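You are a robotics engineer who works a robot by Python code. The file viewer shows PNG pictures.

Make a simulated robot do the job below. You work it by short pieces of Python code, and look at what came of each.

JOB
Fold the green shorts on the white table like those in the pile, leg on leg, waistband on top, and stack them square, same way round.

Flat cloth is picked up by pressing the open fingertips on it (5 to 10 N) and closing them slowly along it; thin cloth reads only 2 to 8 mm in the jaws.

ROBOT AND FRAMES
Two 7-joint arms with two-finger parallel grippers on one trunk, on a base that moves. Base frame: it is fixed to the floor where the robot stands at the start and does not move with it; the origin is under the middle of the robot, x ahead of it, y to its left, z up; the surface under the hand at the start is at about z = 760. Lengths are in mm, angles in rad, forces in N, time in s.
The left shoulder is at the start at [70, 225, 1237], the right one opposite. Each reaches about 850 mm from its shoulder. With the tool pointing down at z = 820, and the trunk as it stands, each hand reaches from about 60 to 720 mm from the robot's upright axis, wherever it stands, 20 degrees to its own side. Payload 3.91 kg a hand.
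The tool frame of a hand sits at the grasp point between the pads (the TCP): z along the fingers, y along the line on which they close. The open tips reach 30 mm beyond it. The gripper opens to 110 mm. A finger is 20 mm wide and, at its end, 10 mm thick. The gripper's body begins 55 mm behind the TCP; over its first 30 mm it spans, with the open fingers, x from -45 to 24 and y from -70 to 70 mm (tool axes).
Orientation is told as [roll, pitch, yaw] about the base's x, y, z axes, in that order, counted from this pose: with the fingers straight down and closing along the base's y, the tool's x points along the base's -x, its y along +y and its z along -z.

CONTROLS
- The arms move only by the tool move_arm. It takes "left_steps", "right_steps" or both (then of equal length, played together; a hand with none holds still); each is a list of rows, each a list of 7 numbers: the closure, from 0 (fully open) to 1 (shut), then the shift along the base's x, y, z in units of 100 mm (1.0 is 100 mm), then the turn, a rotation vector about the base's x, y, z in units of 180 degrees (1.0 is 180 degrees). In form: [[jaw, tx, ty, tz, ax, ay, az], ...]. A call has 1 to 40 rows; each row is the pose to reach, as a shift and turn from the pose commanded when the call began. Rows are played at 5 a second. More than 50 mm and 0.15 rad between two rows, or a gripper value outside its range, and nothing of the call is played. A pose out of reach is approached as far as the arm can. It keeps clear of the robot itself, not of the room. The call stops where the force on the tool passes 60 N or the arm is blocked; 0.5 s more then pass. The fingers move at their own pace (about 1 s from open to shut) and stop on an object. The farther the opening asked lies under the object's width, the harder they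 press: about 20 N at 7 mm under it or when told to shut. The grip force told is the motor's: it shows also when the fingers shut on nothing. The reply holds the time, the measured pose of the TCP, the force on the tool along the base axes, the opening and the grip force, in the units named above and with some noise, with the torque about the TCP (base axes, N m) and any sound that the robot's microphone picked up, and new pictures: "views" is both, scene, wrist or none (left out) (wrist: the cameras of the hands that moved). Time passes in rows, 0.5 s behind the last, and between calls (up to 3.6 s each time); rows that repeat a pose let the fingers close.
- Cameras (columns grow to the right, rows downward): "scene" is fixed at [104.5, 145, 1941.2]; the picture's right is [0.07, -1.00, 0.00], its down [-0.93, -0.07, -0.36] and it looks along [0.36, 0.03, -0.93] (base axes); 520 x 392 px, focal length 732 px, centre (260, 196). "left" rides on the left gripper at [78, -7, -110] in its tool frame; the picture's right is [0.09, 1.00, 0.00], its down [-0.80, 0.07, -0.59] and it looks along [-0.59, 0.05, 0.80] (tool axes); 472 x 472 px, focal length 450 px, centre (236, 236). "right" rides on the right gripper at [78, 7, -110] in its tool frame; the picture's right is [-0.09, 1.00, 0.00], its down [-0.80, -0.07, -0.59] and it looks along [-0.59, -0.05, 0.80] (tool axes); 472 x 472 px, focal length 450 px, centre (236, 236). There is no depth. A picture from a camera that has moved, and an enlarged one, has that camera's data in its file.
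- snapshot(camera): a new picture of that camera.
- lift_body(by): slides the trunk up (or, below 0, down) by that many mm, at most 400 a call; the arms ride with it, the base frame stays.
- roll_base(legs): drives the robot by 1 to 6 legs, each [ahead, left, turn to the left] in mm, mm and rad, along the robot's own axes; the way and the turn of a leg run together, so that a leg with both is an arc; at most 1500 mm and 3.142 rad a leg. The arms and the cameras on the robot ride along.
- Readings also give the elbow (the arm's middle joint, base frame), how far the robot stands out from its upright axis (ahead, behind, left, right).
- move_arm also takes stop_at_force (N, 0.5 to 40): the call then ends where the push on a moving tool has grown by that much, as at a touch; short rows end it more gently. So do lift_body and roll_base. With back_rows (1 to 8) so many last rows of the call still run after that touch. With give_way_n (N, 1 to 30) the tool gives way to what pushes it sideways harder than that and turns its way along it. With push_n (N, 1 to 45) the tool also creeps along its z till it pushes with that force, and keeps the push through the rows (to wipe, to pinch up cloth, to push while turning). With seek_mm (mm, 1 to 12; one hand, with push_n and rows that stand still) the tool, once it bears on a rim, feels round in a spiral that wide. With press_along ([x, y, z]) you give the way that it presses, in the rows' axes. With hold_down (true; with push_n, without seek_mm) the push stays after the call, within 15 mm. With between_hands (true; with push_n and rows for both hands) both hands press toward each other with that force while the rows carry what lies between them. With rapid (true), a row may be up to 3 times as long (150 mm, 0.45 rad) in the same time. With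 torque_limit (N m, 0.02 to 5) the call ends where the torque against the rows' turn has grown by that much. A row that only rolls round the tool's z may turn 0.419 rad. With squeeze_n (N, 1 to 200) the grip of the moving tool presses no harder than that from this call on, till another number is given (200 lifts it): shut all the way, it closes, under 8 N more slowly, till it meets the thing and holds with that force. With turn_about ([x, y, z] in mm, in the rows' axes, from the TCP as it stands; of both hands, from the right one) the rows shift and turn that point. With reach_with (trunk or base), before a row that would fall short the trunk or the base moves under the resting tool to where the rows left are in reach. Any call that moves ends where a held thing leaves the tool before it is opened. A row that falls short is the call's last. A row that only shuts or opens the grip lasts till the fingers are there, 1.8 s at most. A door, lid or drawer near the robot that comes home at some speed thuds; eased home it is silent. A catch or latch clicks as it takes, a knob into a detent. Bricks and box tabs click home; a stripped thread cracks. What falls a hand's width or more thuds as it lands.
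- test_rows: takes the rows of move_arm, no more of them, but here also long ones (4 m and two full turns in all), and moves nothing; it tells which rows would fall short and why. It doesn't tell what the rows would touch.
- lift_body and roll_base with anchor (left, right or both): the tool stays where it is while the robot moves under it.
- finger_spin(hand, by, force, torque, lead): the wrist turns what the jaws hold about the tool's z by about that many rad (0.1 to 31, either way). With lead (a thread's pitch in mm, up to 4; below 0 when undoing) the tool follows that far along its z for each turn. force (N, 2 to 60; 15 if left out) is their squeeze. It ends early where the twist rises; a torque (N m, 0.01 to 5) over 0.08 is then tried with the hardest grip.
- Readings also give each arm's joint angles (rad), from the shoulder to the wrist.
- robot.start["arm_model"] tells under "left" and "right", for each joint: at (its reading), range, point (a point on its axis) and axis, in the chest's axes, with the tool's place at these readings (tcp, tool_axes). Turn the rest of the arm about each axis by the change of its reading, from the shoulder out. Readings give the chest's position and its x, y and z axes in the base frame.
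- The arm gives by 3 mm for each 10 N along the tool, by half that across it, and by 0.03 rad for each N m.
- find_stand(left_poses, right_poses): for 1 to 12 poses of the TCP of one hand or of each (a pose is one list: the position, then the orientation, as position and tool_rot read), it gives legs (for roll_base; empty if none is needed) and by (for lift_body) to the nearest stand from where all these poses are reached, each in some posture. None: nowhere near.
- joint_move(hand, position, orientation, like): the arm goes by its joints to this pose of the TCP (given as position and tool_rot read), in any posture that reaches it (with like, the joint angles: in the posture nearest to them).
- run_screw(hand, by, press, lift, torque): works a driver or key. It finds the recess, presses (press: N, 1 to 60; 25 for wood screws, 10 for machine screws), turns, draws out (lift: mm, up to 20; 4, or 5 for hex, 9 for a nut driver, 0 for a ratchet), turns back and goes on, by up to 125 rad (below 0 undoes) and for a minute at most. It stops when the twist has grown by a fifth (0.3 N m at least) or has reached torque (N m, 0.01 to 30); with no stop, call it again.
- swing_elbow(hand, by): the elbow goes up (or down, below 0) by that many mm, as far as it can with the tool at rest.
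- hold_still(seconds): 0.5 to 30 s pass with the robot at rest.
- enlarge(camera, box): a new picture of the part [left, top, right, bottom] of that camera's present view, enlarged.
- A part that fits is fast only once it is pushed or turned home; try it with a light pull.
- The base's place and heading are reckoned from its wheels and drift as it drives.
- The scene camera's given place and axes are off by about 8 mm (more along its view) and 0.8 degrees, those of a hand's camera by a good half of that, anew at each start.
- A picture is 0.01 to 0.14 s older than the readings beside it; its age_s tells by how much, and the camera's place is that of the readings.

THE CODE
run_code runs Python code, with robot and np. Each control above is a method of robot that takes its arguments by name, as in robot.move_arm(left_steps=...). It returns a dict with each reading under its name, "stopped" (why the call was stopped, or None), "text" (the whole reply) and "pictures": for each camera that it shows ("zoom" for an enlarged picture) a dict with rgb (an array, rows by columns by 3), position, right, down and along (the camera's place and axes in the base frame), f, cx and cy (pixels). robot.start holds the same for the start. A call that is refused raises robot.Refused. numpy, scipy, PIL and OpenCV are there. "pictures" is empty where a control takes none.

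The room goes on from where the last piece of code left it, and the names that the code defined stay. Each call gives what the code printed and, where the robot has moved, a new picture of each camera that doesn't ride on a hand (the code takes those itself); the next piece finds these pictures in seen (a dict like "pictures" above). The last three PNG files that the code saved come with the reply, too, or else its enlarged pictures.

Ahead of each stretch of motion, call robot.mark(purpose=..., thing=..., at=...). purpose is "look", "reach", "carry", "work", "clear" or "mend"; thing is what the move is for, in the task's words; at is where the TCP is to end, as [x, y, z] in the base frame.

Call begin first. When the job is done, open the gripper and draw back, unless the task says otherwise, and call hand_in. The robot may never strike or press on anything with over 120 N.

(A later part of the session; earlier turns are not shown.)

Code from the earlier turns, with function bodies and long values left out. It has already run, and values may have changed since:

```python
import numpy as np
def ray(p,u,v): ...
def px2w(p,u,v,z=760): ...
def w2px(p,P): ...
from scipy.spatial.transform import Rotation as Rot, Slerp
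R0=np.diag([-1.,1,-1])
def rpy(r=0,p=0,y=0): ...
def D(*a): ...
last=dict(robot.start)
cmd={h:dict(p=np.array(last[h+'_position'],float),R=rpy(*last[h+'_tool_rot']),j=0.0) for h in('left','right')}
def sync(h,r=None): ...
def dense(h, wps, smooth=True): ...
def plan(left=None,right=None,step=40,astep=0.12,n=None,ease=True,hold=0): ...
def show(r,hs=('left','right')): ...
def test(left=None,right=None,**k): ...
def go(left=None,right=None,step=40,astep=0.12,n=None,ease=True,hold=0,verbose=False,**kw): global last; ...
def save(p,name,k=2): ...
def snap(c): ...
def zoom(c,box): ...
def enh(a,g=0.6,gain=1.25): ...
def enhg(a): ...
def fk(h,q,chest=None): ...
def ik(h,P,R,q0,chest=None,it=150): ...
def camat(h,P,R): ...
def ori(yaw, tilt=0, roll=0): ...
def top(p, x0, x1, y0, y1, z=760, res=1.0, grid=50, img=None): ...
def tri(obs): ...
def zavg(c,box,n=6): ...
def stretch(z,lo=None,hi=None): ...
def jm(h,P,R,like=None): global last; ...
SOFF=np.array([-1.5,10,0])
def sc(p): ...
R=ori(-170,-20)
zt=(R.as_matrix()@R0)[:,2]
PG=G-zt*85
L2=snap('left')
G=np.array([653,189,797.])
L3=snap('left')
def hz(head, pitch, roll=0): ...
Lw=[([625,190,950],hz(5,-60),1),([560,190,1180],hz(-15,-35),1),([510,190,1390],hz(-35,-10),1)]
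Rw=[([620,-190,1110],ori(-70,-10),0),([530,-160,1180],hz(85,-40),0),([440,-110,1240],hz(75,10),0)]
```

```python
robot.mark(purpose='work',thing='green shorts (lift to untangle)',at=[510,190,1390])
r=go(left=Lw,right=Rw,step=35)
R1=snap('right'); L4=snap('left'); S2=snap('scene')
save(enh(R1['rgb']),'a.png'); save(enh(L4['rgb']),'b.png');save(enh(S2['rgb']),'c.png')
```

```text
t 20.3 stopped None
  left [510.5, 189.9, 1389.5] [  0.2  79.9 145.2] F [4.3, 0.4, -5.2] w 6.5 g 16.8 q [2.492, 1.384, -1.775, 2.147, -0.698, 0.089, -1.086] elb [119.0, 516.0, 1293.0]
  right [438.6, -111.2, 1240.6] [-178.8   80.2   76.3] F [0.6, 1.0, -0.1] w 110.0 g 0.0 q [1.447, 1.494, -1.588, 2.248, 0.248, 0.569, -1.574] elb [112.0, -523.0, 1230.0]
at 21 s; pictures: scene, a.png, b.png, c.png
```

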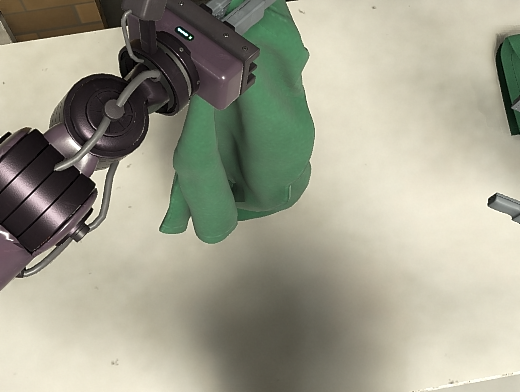

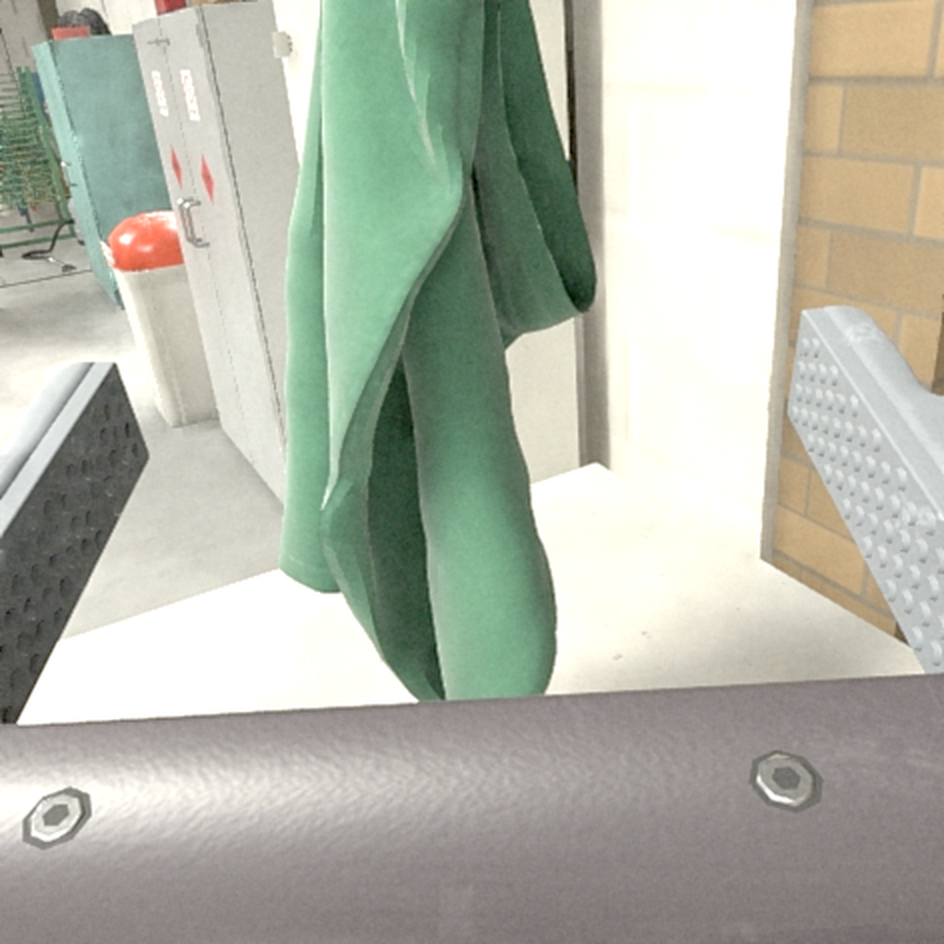

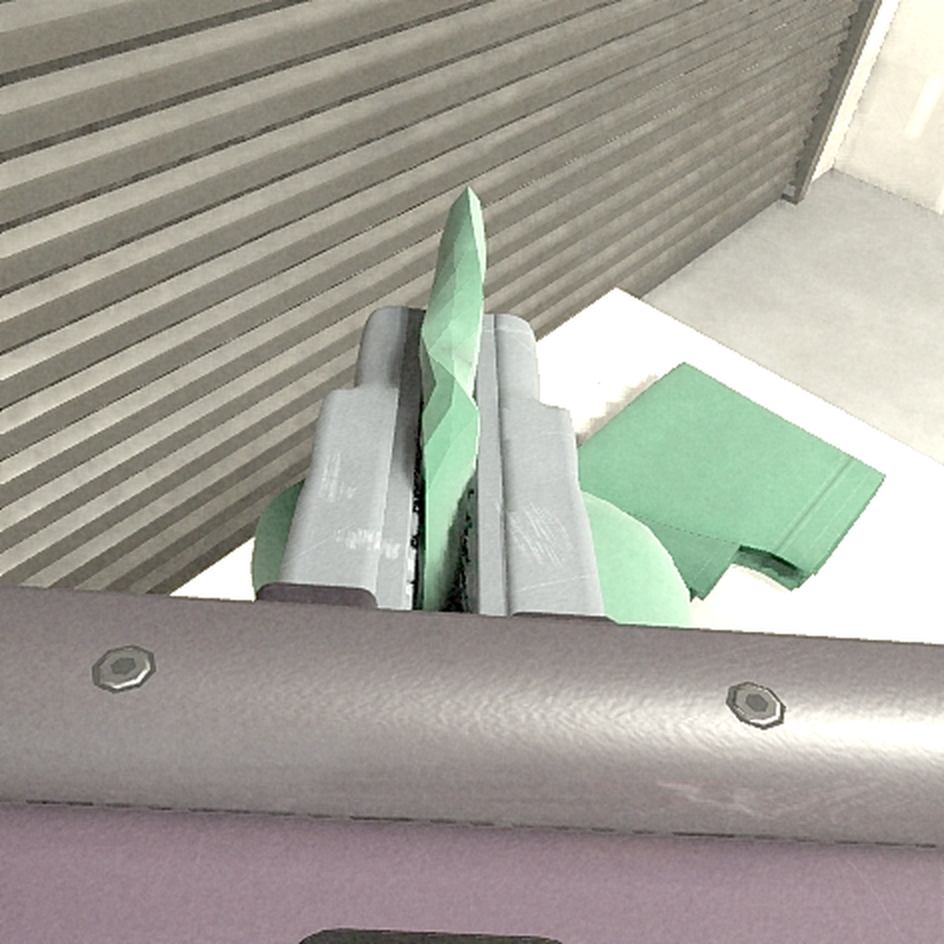

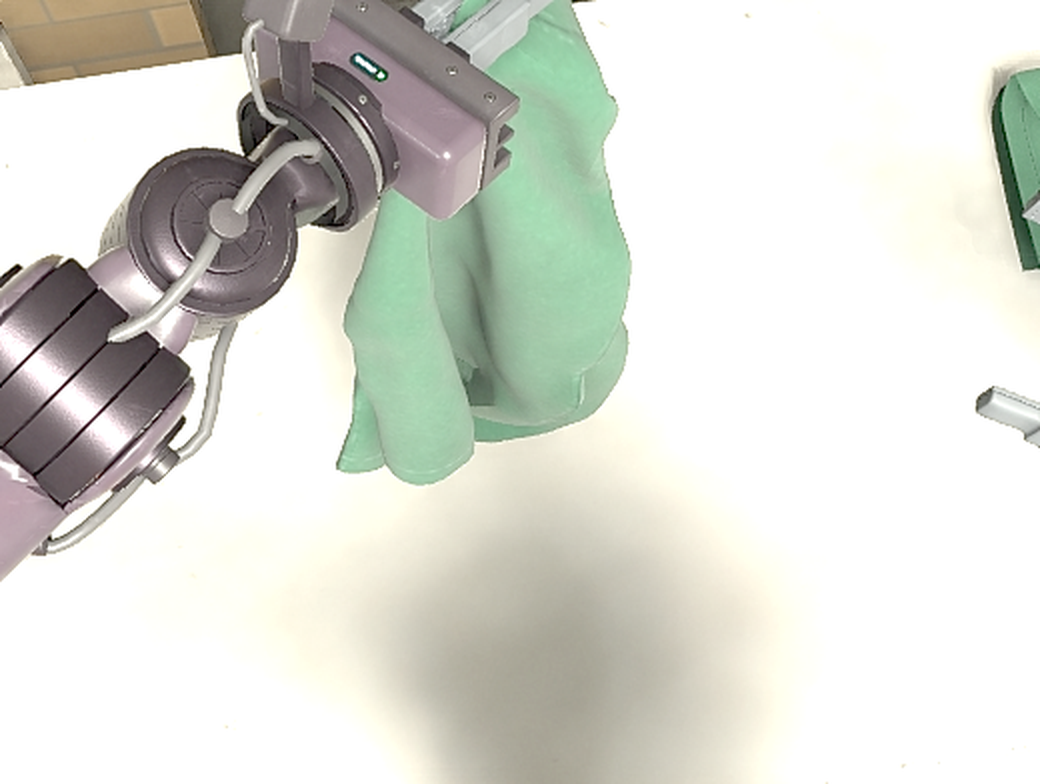

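```python
def gam(z,g=0.7,k=1.25):
    f=z['f32'] if 'f32' in z else z['rgb'].astype(float)
    return (np.clip((f/255)**g*k,0,1)*255).astype(np.uint8)
z=zavg('right',[135,0,325,190],4); save(np.hstack([gam(z),stretch(z)]),'a.png',1.6)
z=zavg('right',[120,160,320,360],4); save(gam(z),'b.png',2)
z=zavg('scene',[150,0,330,250],4); save(stretch(z)[:,100:420],'c.png',3)
```

```text
at 23 s; pictures: a.png, b.png, c.png
```

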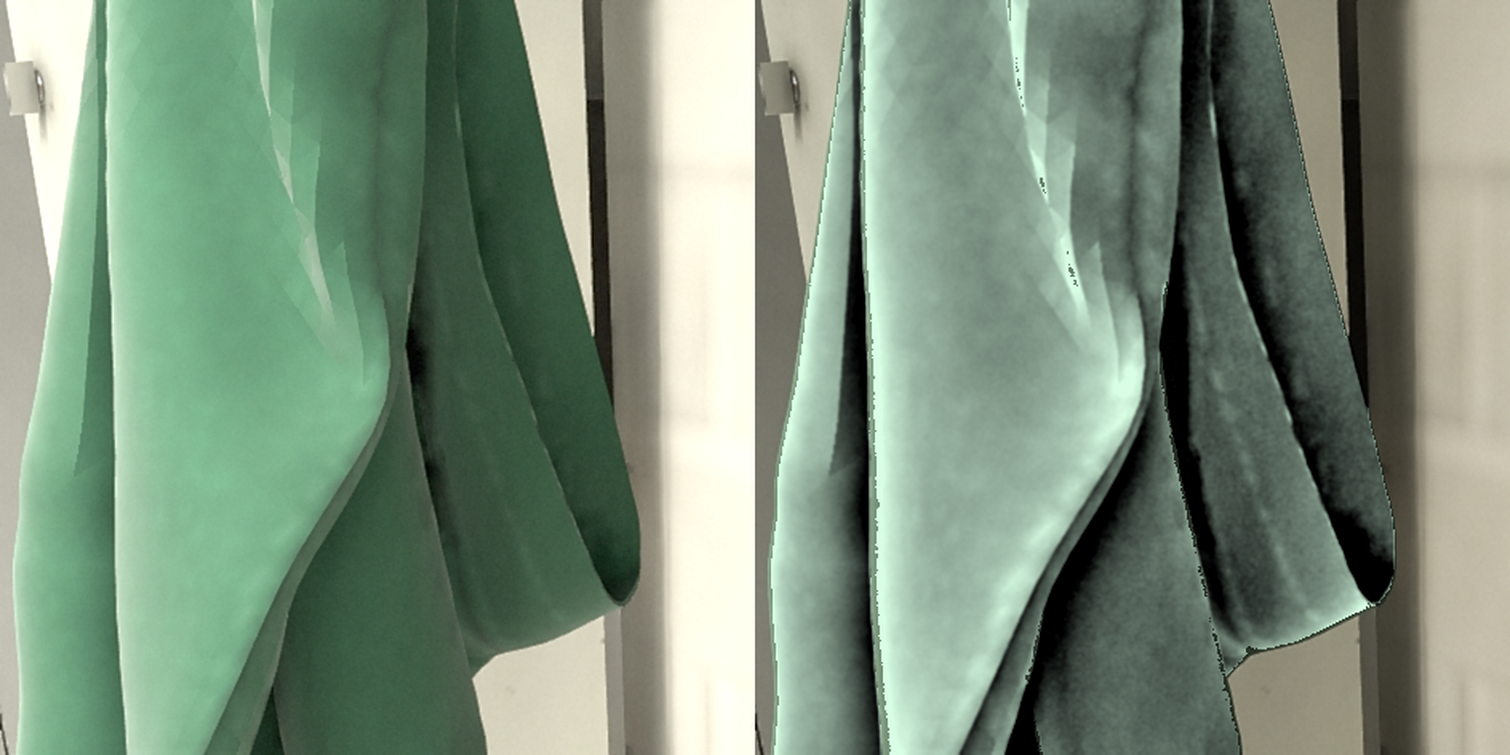

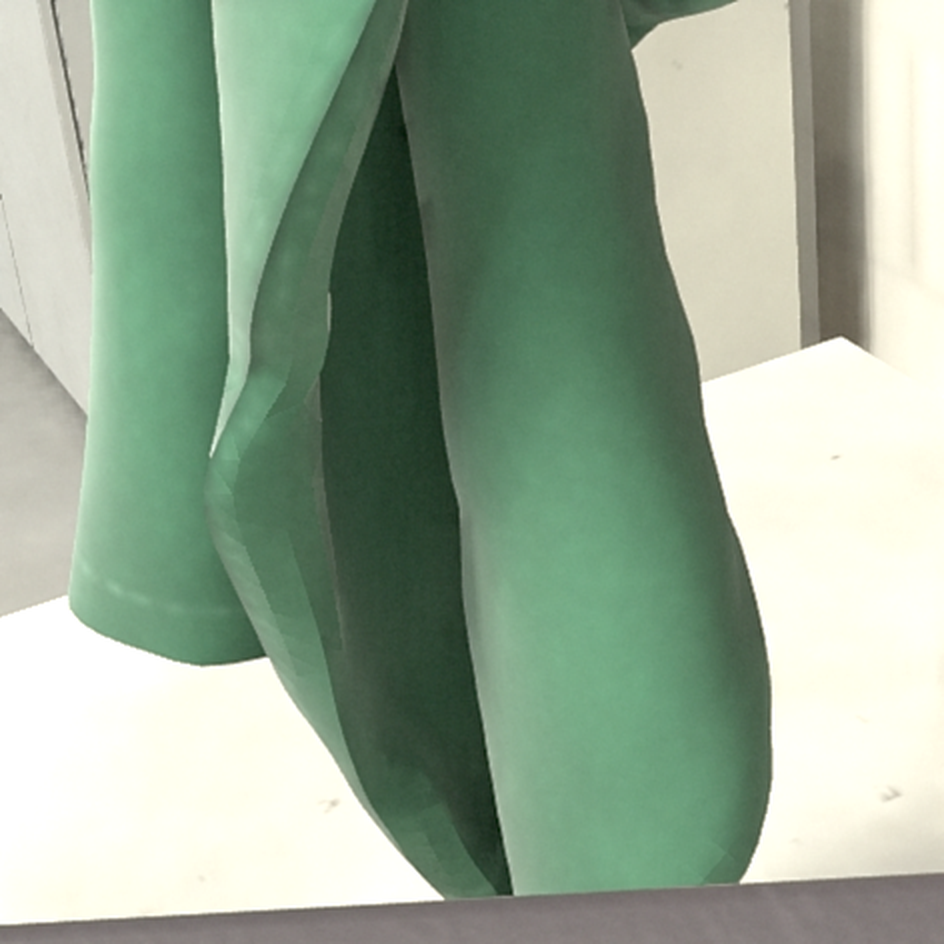

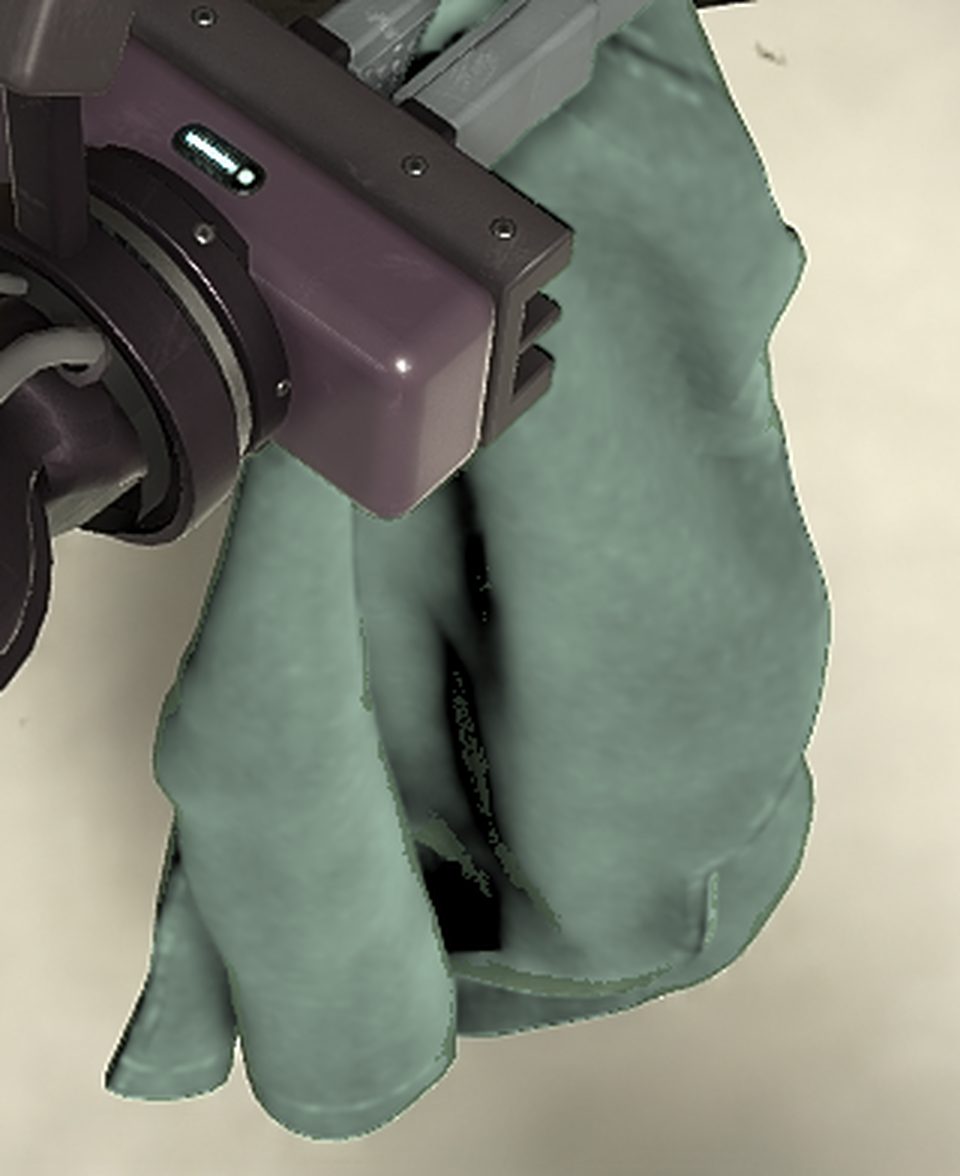

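```python
R1b=snap('right')
o,d=ray(R1b,293,152); print(o,d)
for y in(120,150,180,210): t=(y-o[1])/d[1]; print((o+t*d).round())
Lw=[([460,170,1400],hz(-70,-10),1)]
Rw=[([510,-110,1215],hz(100,12),0.2)]
test(left=Lw,right=Rw)
```

```text
[ 414.7 -229.7 1297.6] [ 0.33  0.92 -0.29]
[ 541.  120. 1187.]
[ 551.  150. 1178.]
[ 562.  180. 1169.]
[ 573.  210. 1159.]
every row is in reach
at 23 s; pictures: scene
```

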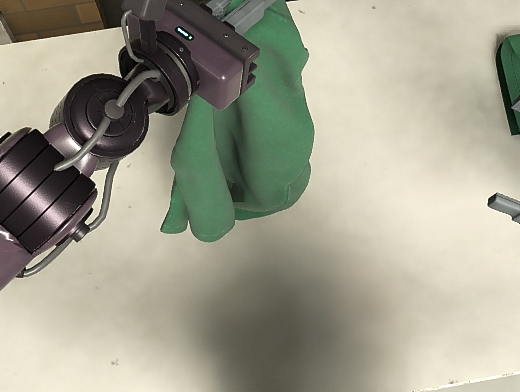

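```python
robot.mark(purpose='reach',thing='waistband corner of the green shorts',at=[510,-110,1215])
r=go(left=Lw,right=Rw,step=25,astep=0.09)
```

```text
t 25.6 stopped None
  left [460.2, 170.2, 1399.6] [  1.6  80.  111.5] F [4.6, 3.8, -3.6] w 6.5 g 17.4 q [2.372, 1.405, -1.745, 1.977, -0.447, 0.771, -1.258] elb [120.0, 518.0, 1283.0]
  right [508.7, -110.8, 1215.1] [-179.2   78.   100.9] F [0.2, 0.7, -0.4] w 89.0 g 0.0 q [1.375, 1.052, -1.566, 1.649, 0.429, 1.154, -1.367] elb [233.0, -476.0, 1204.0]
at 26 s; pictures: scene
```

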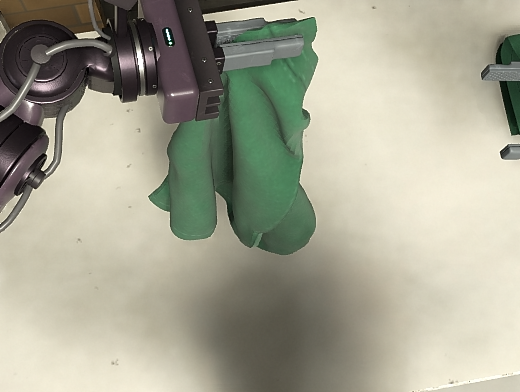

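```python
R2=snap('right'); S3=snap('scene'); L5=snap('left')
save(gam(R2),'a.png'); z=zavg('scene',[170,0,400,260],3); S3z=z; save(gam(z),'b.png',2.4); save(gam(L5),'c.png',1.5)
```

```text
at 27 s; pictures: a.png, b.png, c.png
```

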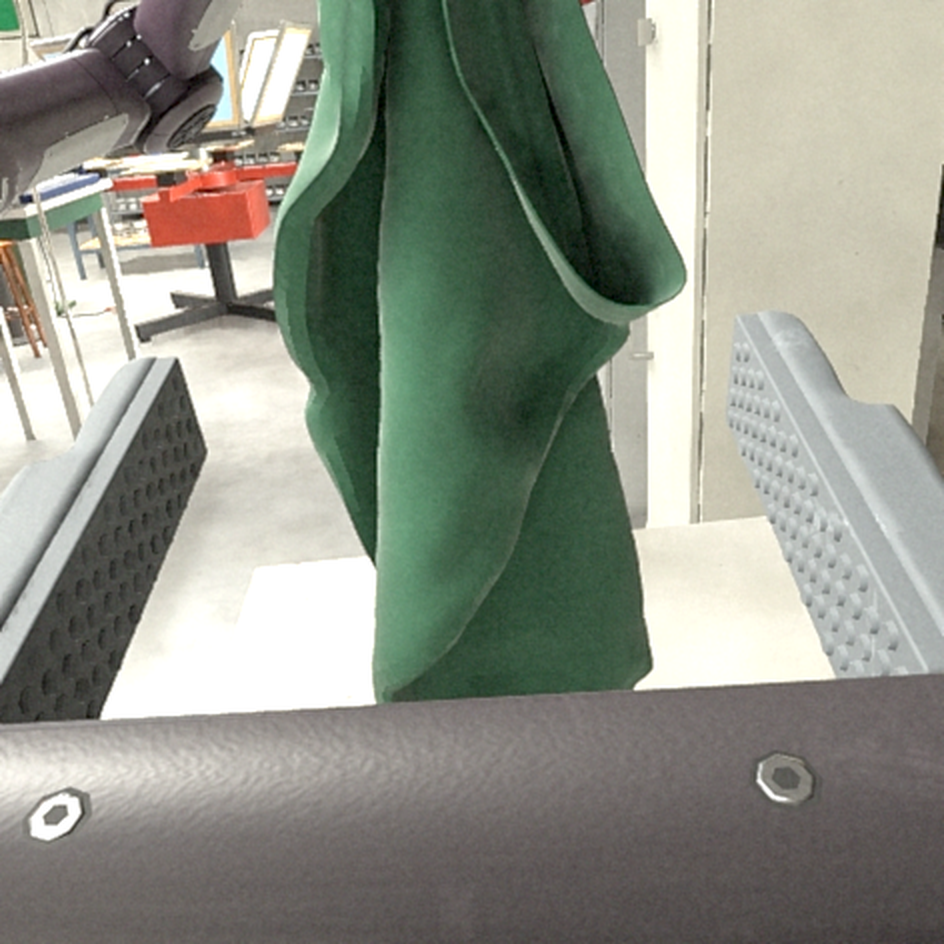

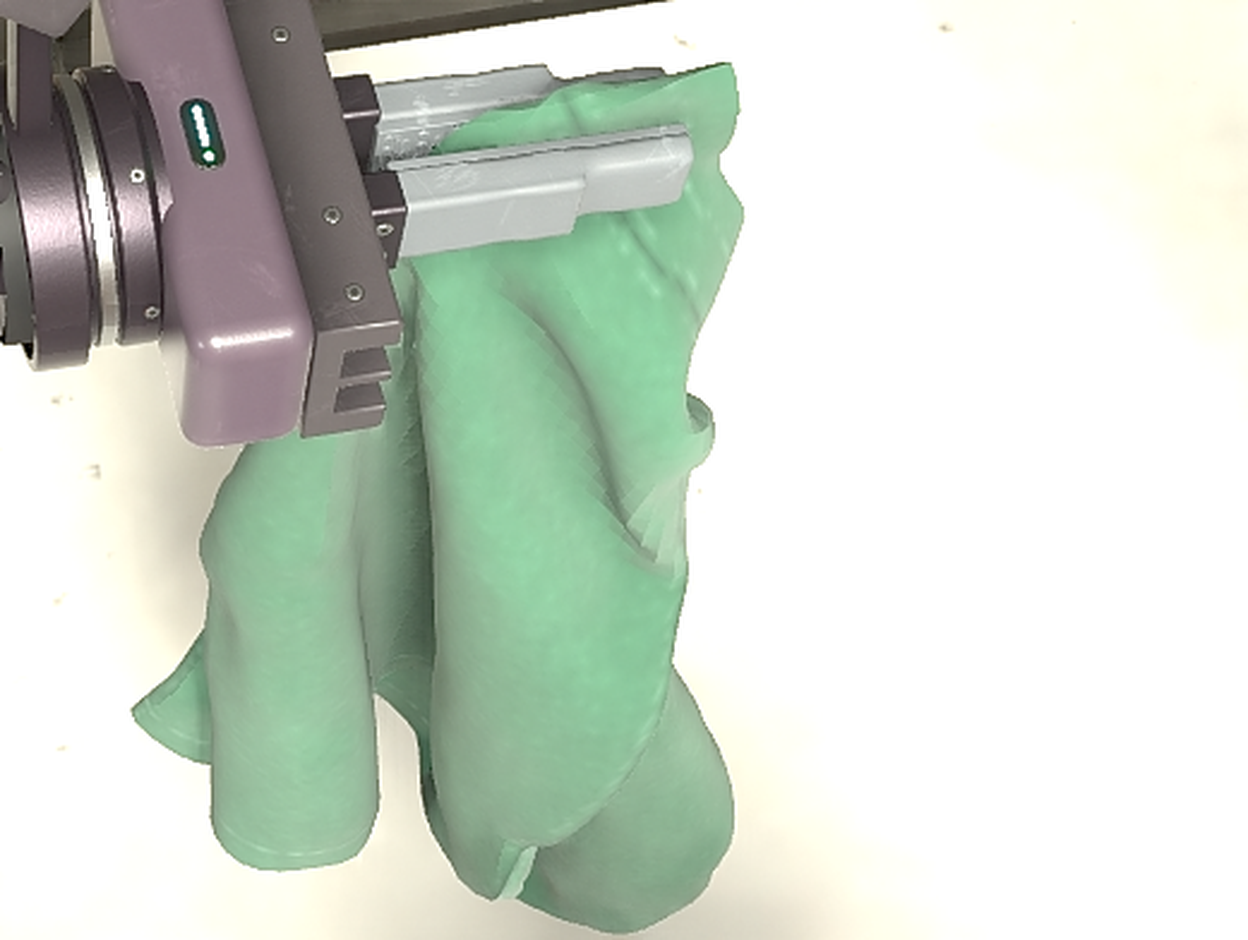

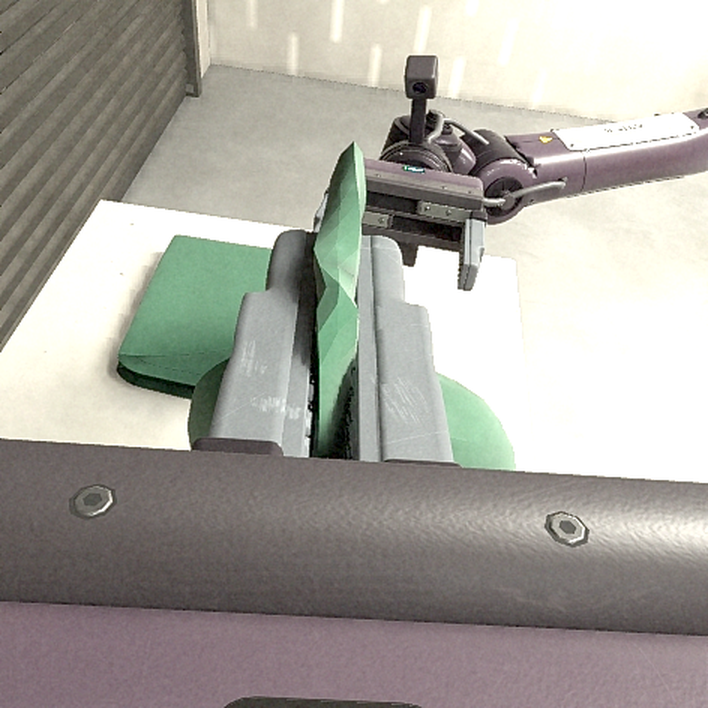

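```python
z=zavg('right',[210,30,390,210],3); R2z=z; save(stretch(z),'a.png',2)
z=zavg('scene',[265,90,345,150],3); S3y=z; save(gam(z),'b.png',2)
print(tri([(sc(S3z),712/2.4,420/2.4),(R2,684/2,275/2)]))
print(tri([(sc(S3z),690/2.4,396/2.4),(R2,684/2,275/2)]))
print('grip tip',tri([(sc(S3z),730/2.4,64/2.4),(L5,356/1.5,142/1.5)]))
P=np.array(last['left_position']);A=rpy(*last['left_tool_rot']).as_matrix()@R0
print(w2px(sc(S3z),P+A@np.array([10,-13,30]))*2.4,w2px(sc(S3z),P+A@np.array([10,13,30]))*2.4)
```

```text
(array([ 526. ,  127.9, 1176.2]), array([19.2, 19.2]))
(array([ 529.7,  135.2, 1176.4]), array([15.2, 15.2]))
grip tip (array([ 473.5,  135.6, 1419.3]), array([2.5, 2.5]))
[689.13  54.43] [721.1  142.87]
at 27 s; pictures: a.png, b.png
```

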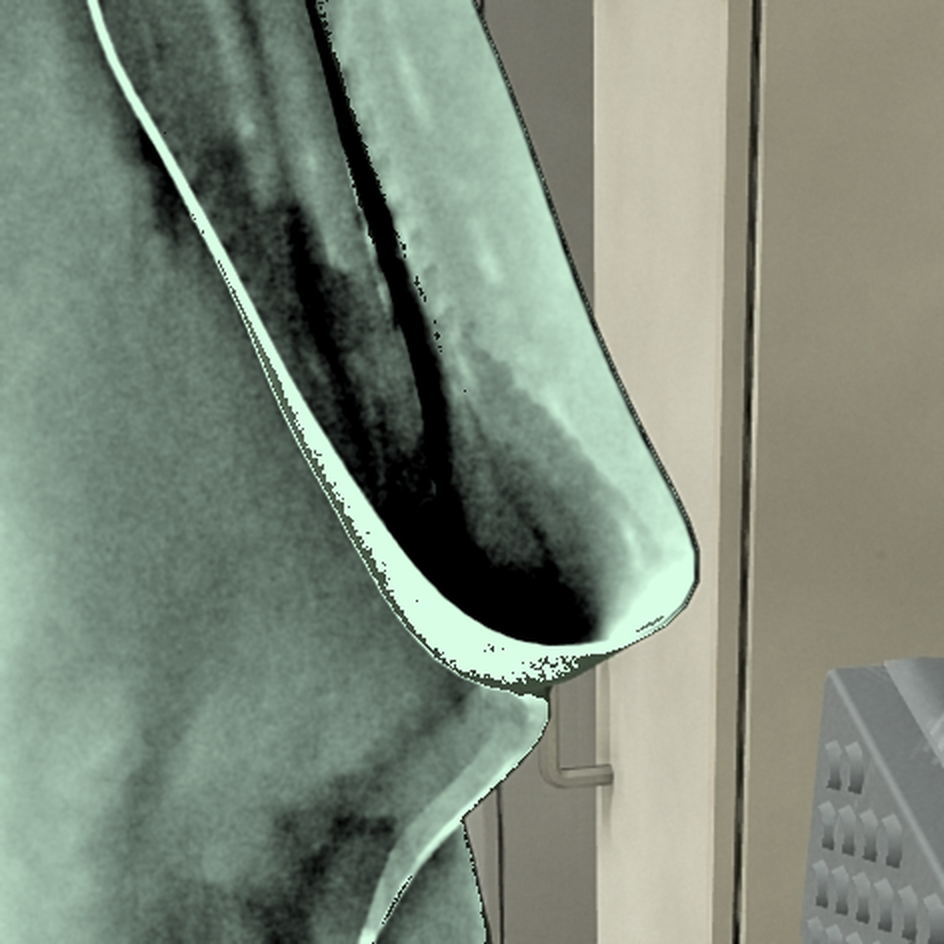

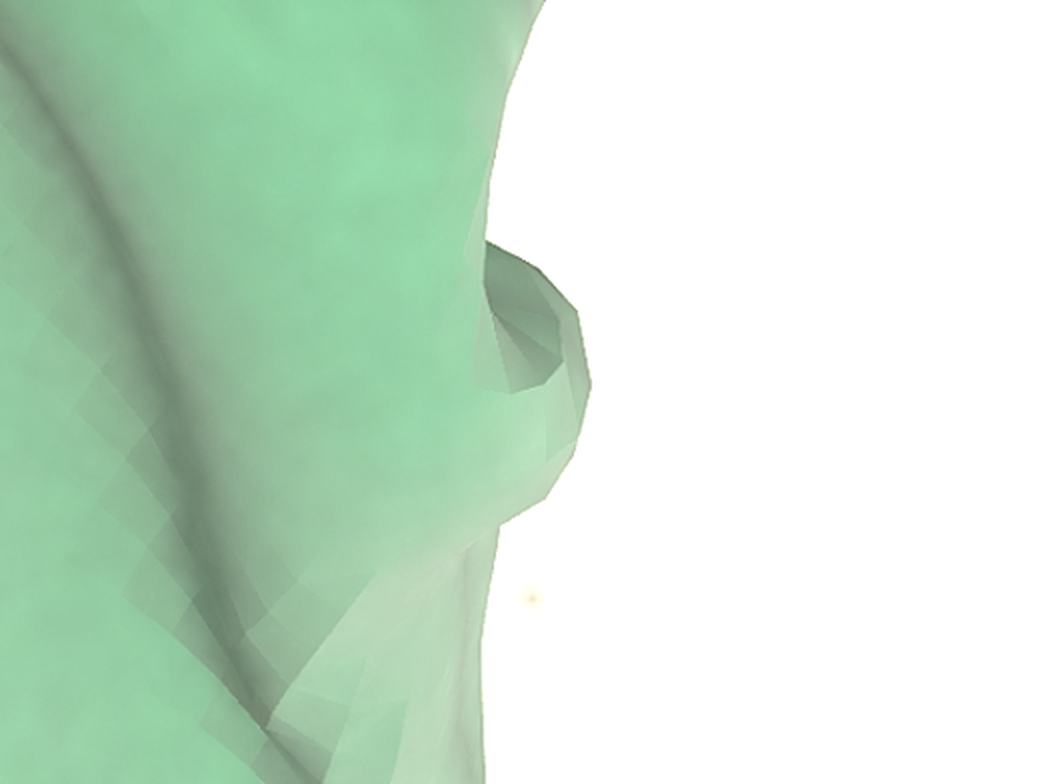

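```python
def moved_cam(p,P0,P1,dh):
    Rz=Rot.from_euler('z',D(dh)).as_matrix(); q=dict(p)
    q['position']=Rz@(np.array(p['position'])-np.array(P0))+np.array(P1)
    for k in('right','down','along'): q[k]=Rz@np.array(p[k])
    return q
R1m=moved_cam(R1b,[510.5,189.9,1389.5],[460.2,170.2,1399.6],-35)
u1,v1=135+625/1.6*190/472, 600/1.6*190/472
print(u1,v1)
print(tri([(R1m,u1,v1),(R2,684/2,285/2)]),tri([(R1m,u1,v1),(R2,645/2,305/2)]))
for uv in((684/2,280/2),(640/2,306/2),(575/2,272/2)):
    o,d=ray(R2,*uv)
    for y in(80,110,140,170): t=(y-o[1])/d[1]; X=o+t*d; print(uv,X.round(),(w2px(sc(S3z),X)*2.4).round(), np.linalg.norm(X-[473,137,1405]).round())
```

```text
292.2431144067797 150.95338983050848
(array([ 542.7,  166.2, 1167.7]), array([4.6, 4.6])) (array([ 527.3,  154.8, 1167.9]), array([0.7, 0.7]))
(342.0, 140.0) [ 542.   80. 1195.] [865. 298.] 229.0
(342.0, 140.0) [ 543.  110. 1188.] [770. 302.] 230.0
(342.0, 140.0) [ 543.  140. 1181.] [677. 306.] 235.0
(342.0, 140.0) [ 544.  170. 1174.] [586. 310.] 244.0
(320.0, 153.0) [ 528.   80. 1186.] [861. 351.] 232.0
(320.0, 153.0) [ 527.  110. 1178.] [766. 360.] 234.0
(320.0, 153.0) [ 526.  140. 1171.] [673. 368.] 240.0
(320.0, 153.0) [ 525.  170. 1163.] [581. 376.] 250.0
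(287.5, 136.0) [ 506.   80. 1199.] [864. 393.] 216.0
(287.5, 136.0) [ 503.  110. 1192.] [767. 405.] 216.0
(287.5, 136.0) [ 499.  140. 1186.] [671. 417.] 221.0
(287.5, 136.0) [ 496.  170. 1179.] [576. 429.] 229.0
at 27 s; pictures: none, as the robot has not moved
```

```python
Rg=hz(97,-10,-15); A=Rg.as_matrix()@R0; print(A.T)
if A[0,0]>0: Rg=hz(97,-10,15); A=Rg.as_matrix()@R0; print(A.T)
E=np.array([527,155,1180.])
Pp=E-A[:,2]*110
test(right=[(Pp,Rg,0.25),(E+A[:,2]*10,Rg,0.25)])
robot.mark(purpose='reach',thing='waistband corner of the green shorts',at=(E+A[:,2]*10).round().tolist())
r=go(right=[(Pp,Rg,0.25)],step=35)
R3=snap('right'); save(gam(R3),'a.png')
```

```text
[[ 0.24  0.2   0.95]
 [ 0.96  0.07 -0.25]
 [-0.12  0.98 -0.17]]
[[-0.28  0.13  0.95]
 [ 0.95  0.16  0.25]
 [-0.12  0.98 -0.17]]
every row is in reach
t 29.4 stopped None
  right [539.4, 46.9, 1199.6] [ 55.1  72.1 -26.6] F [-0.5, 1.1, -0.3] w 82.9 g 0.0 q [1.782, 0.681, -1.859, 1.58, 0.07, 0.815, -1.784] elb [311.0, -399.0, 1282.0]
at 30 s; pictures: scene, a.png
```

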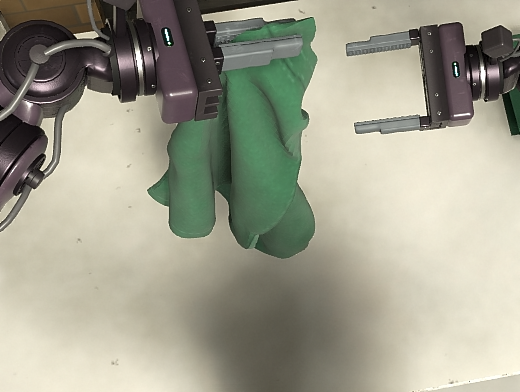

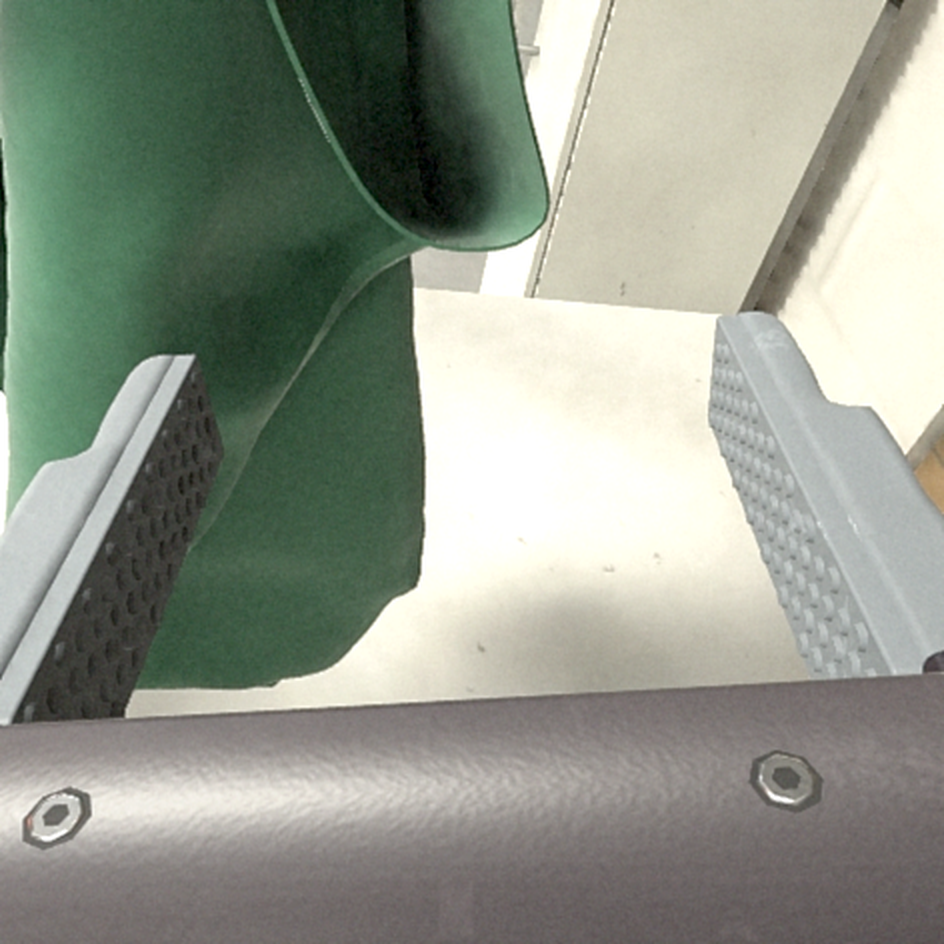

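```python
for a,b in(((684,275),(548,205)),((645,305),(485,249)),((672,298),(530,238))):
    X,res=tri([(R2,a[0]/2,a[1]/2),(R3,b[0]/2,b[1]/2)]); print(X,res,(A.T@(X-np.array(last['right_position']))).round(1))
# rim curve by epipolar matching
rim2=np.array([(447,10),(460,80),(500,150),(540,225),(575,272),(610,298),(645,305),(672,298),(686,275),(670,220),(630,130),(600,50)])/2
rim3=np.array([(272,0),(300,80),(335,150),(375,205),(420,240),(470,250),(510,245),(535,232),(549,205),(540,150),(522,70),(513,0)])/2
t=np.linspace(0,len(rim3)-1,300); r3=np.c_[np.interp(t,range(len(rim3)),rim3[:,0]),np.interp(t,range(len(rim3)),rim3[:,1])]
for k,a in enumerate(rim2):
    c=[(tri([(R2,*a),(R3,*b)]),i) for i,b in enumerate(r3) if (i<175 if k<6 else i>140)]
    c=[x for x in c if 80<x[0][0][1]<230]
    if c:
        (X,res),i=min(c,key=lambda x:x[0][1][0]); print(a*2,X,res,(A.T@(X-np.array(last['right_position']))).round(1))
```

```text
[ 544.4  164.8 1177.1] [0.9 0.9] [ -6.9  18.2 118.6]
[ 529.7  153.  1167.6] [2.4 2.4] [-13.4  -0.2 110.4]
[ 540.6  162.3 1168. ] [2.1 2.1] [-14.8  11.8 118.1]
[500. 150.] [ 483.8  107.6 1235.6] [6.6 6.6] [ 57.9 -34.   59.8]
[540. 225.] [ 486.   141.1 1205.3] [0. 0.] [ 32.9 -34.2  97.5]
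[575. 272.] [ 499.2  142.1 1185.4] [0.1 0.1] [ 10.5 -26.5 100.3]
[610. 298.] [ 513.3  143.3 1173.6] [0.1 0.1] [ -4.5 -15.9 101.9]
[645. 305.] [ 528.8  151.8 1167.9] [1.5 1.5] [-13.1  -1.2 109.3]
[672. 298.] [ 538.5  154.6 1169.8] [0. 0.] [-13.6   9.  110.6]
[686. 275.] [ 544.1  150.6 1180.2] [0. 0.] [ -5.8  16.4 104.2]
[670. 220.] [ 537.6   80.7 1214.7] [0. 0.] [19.4  7.6 30.6]
[630. 130.] [ 526.7  109.6 1241.2] [2.9 2.9] [51.6  8.7 55.6]
at 30 s; pictures: none, as the robot has not moved
```

```python
G=cmd['right']['p']+A@np.array([0,-3,119.])
r=go(right=[(G,Rg,0.36)],step=25)
R4=snap('right'); save(gam(R4),'a.png',1.6)
```

```text
t 32.9 stopped None
  right [521.8, 162.1, 1177.7] [ 55.5  72.  -26.3] F [-0.5, 0.3, 0.6] w 69.9 g 0.1 q [1.726, 0.408, -1.845, 1.506, 0.098, 0.609, -1.768] elb [350.0, -326.0, 1275.0]
at 33 s; pictures: scene, a.png
```

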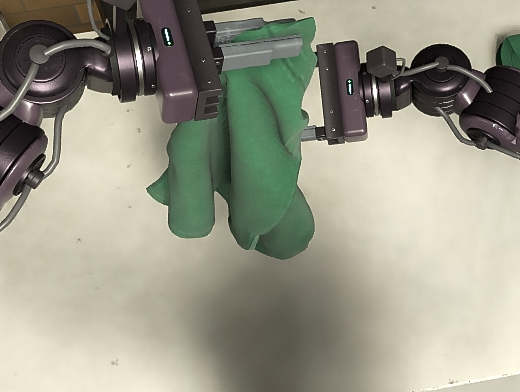

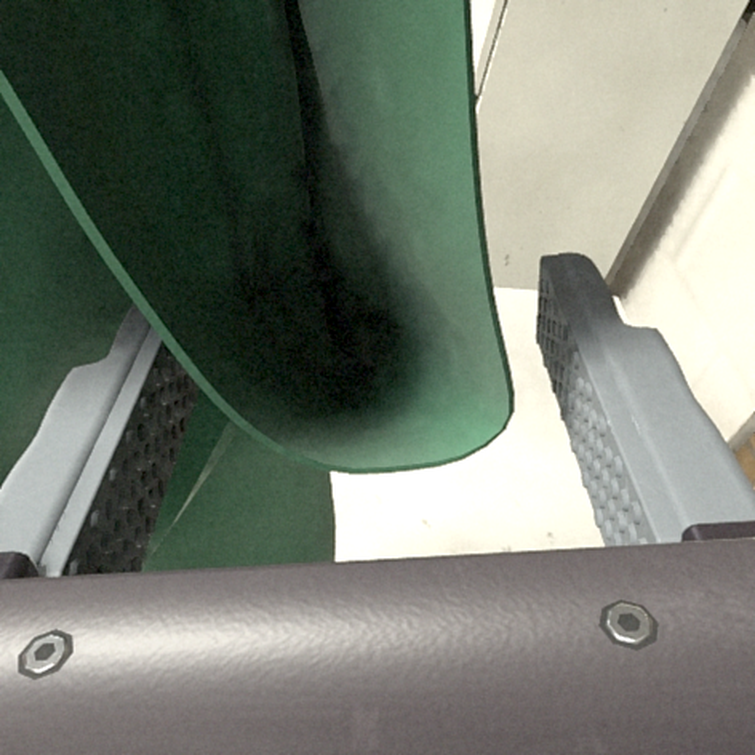

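```python
r=go(right=[(G,Rg,1.0)],n=1)
R5=snap('right'); save(gam(R5),'a.png',1.6)
```

```text
t 34.5 stopped None
  right [522.2, 161.9, 1177.6] [ 55.8  72.4 -26. ] F [-0.6, 1.3, 0.8] w 3.6 g 13.2 q [1.721, 0.408, -1.841, 1.504, 0.099, 0.611, -1.766] elb [351.0, -326.0, 1273.0]
at 35 s; pictures: scene, a.png
```

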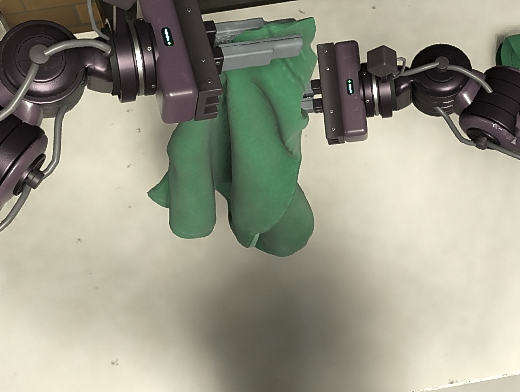

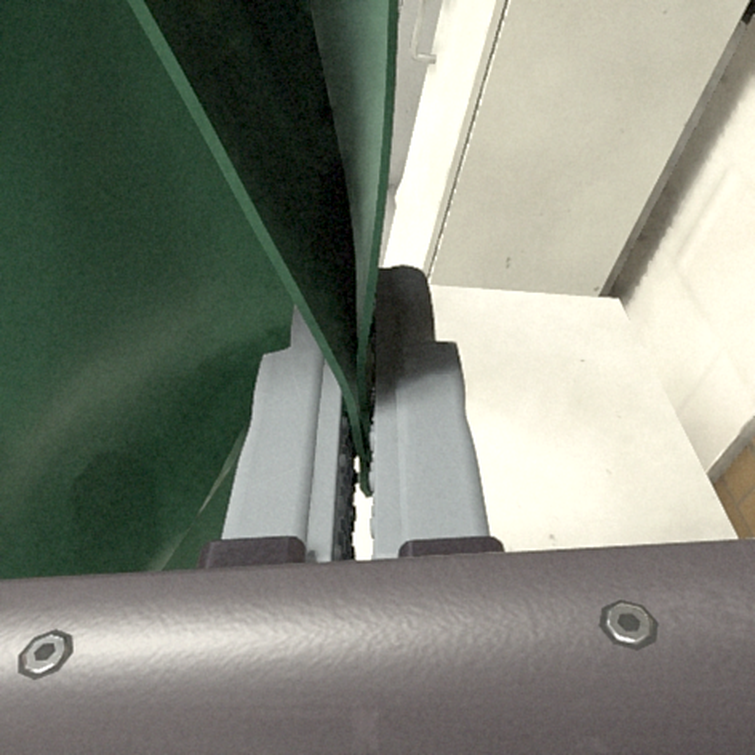

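```python
def zx(z,x):
    z=np.array(z,float); z/=np.linalg.norm(z); x=np.array(x,float); x-=z*(x@z); x/=np.linalg.norm(x)
    return Rot.from_matrix(np.c_[x,np.cross(z,x),z]@R0)
def dirv(head,pitch): return np.array([np.cos(D(head))*np.cos(D(pitch)),np.sin(D(head))*np.cos(D(pitch)),np.sin(D(pitch))])
def simq(h,wps,q0=None,chest=None):
    q=np.array(q0 if q0 is not None else last[h+'_joint angles'])
    for P,R,_ in wps:
        q,e,a,el=ik(h,P,R,q,chest); print('   ',h,np.round(P),q,round(e,1),round(a,2),el.round())
    return q
for zd,xd in((dirv(30,-35),[-0.5,0.87,0]),(dirv(30,-25),[-0.5,0.87,0.2]),(dirv(45,-45),[-0.5,0.87,0.5]),(dirv(10,-30),[0,1,0])):
    Rr=zx(zd,xd)
    Rw=[([530,60,1280],Slerp([0,1],Rot.concatenate([Rg,Rr]))(0.45),1),([500,-20,1430],Rr,1)]
    Lw=[([460,185,1400],hz(-70,-10),1),([460,200,1380],hz(-70,-10),1)]
    test(left=Lw,right=Rw); simq('right',Rw)
```

```text
every row is in reach
    right [ 530   60 1280] [ 2.11  0.64 -1.71  1.73 -0.55  0.44 -2.02] 0.0 0.0 [ 289. -389. 1363.]
    right [ 500  -20 1430] [ 2.57  0.57 -1.62  1.7  -1.18  0.26 -2.26] 0.0 0.0 [ 214. -370. 1458.]
every row is in reach
    right [ 530   60 1280] [ 2.05  0.7  -1.68  1.8  -0.49  0.31 -1.97] 0.0 0.0 [ 288. -402. 1347.]
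    right [ 500  -20 1430] [ 2.46  0.67 -1.49  1.85 -1.14  0.03 -2.05] 0.0 0.0 [ 227. -395. 1429.]
every row is in reach
    right [ 530   60 1280] [ 2.07  0.64 -1.69  1.67 -0.53  0.54 -1.89] 0.0 0.0 [ 295. -387. 1355.]
    right [ 500  -20 1430] [ 2.58  0.52 -1.69  1.51 -1.16  0.59 -2.07] 0.0 0.0 [ 217. -357. 1464.]
every row is in reach
    right [ 530   60 1280] [ 2.11  0.65 -1.65  1.8  -0.65  0.24 -1.87] 0.0 0.0 [ 289. -390. 1363.]
    right [ 500  -20 1430] [ 2.68  0.41 -1.69  1.72 -1.32  0.09 -1.83] 0.0 0.0 [ 199. -326. 1489.]
at 37 s; pictures: scene
```

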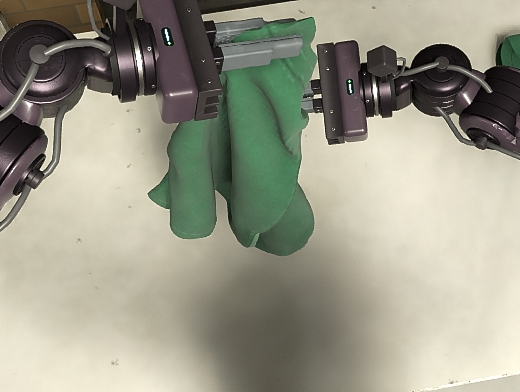

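```python
Rr=zx(dirv(30,-35),[-0.5,0.87,0])
Rw=[([530,60,1280],Slerp([0,1],Rot.concatenate([Rg,Rr]))(0.45),1),([510,0,1430],Rr,1)]
Lw=[([460,190,1395],hz(-70,-10),1),([460,210,1365],hz(-70,-10),1)]
robot.mark(purpose='work',thing='green shorts (raise the held waistband corner)',at=[510,0,1430])
r=go(left=Lw,right=Rw,step=35)
save(gam(snap('right')),'a.png',1.5); save(gam(snap('left')),'b.png',1.5)
```

```text
t 40.6 stopped None
  left [460.7, 208.5, 1365.6] [  0.5  80.4 110.1] F [6.1, -4.5, -0.7] w 6.6 g 17.4 q [2.328, 1.513, -1.773, 1.981, -0.475, 0.84, -1.386] elb [100.0, 523.0, 1260.0]
  right [508.1, 0.8, 1429.3] [ 54.8  -0.4 -60.1] F [-1.5, 8.1, -5.6] w 3.6 g 13.5 q [2.749, 0.489, -1.862, 1.695, -0.972, 0.363, -2.152] elb [180.0, -349.0, 1488.0]
at 42 s; pictures: scene, a.png, b.png
```

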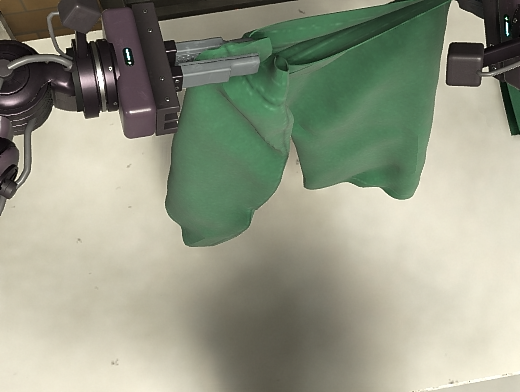

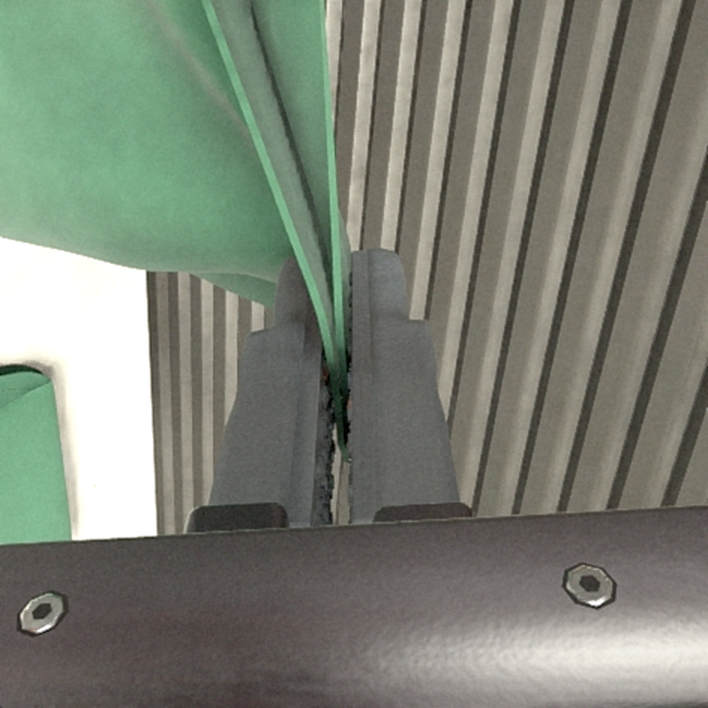

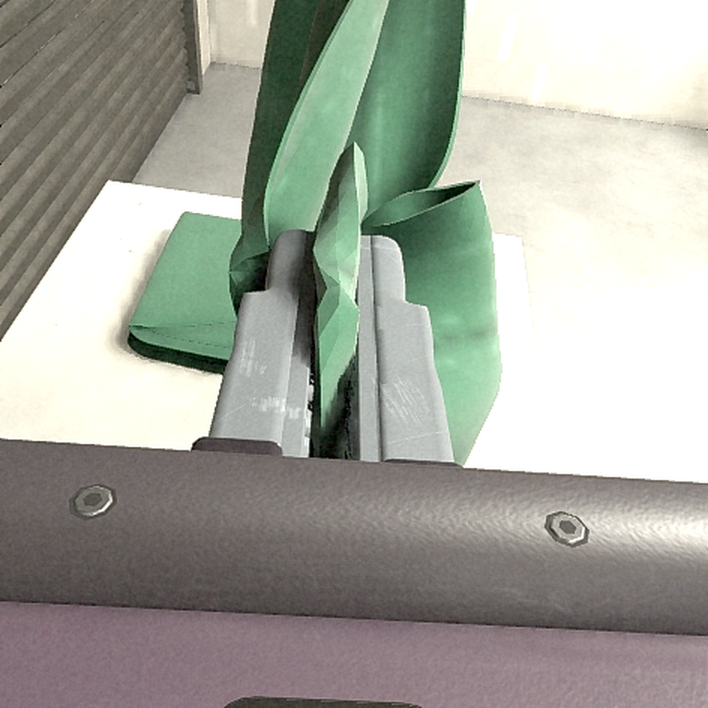

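```python
S4=zavg('scene',[200,0,470,200],3); save(gam(S4),'a.png',2.2)
z=zavg('scene',[215,10,335,100],3); S4b=z; save(gam(z),'b.png',2.2)
L6=snap('left'); z=zavg('left',[135,0,345,210],3); save(gam(z),'c.png',2.2)
```

```text
at 49 s; pictures: a.png, b.png, c.png
```

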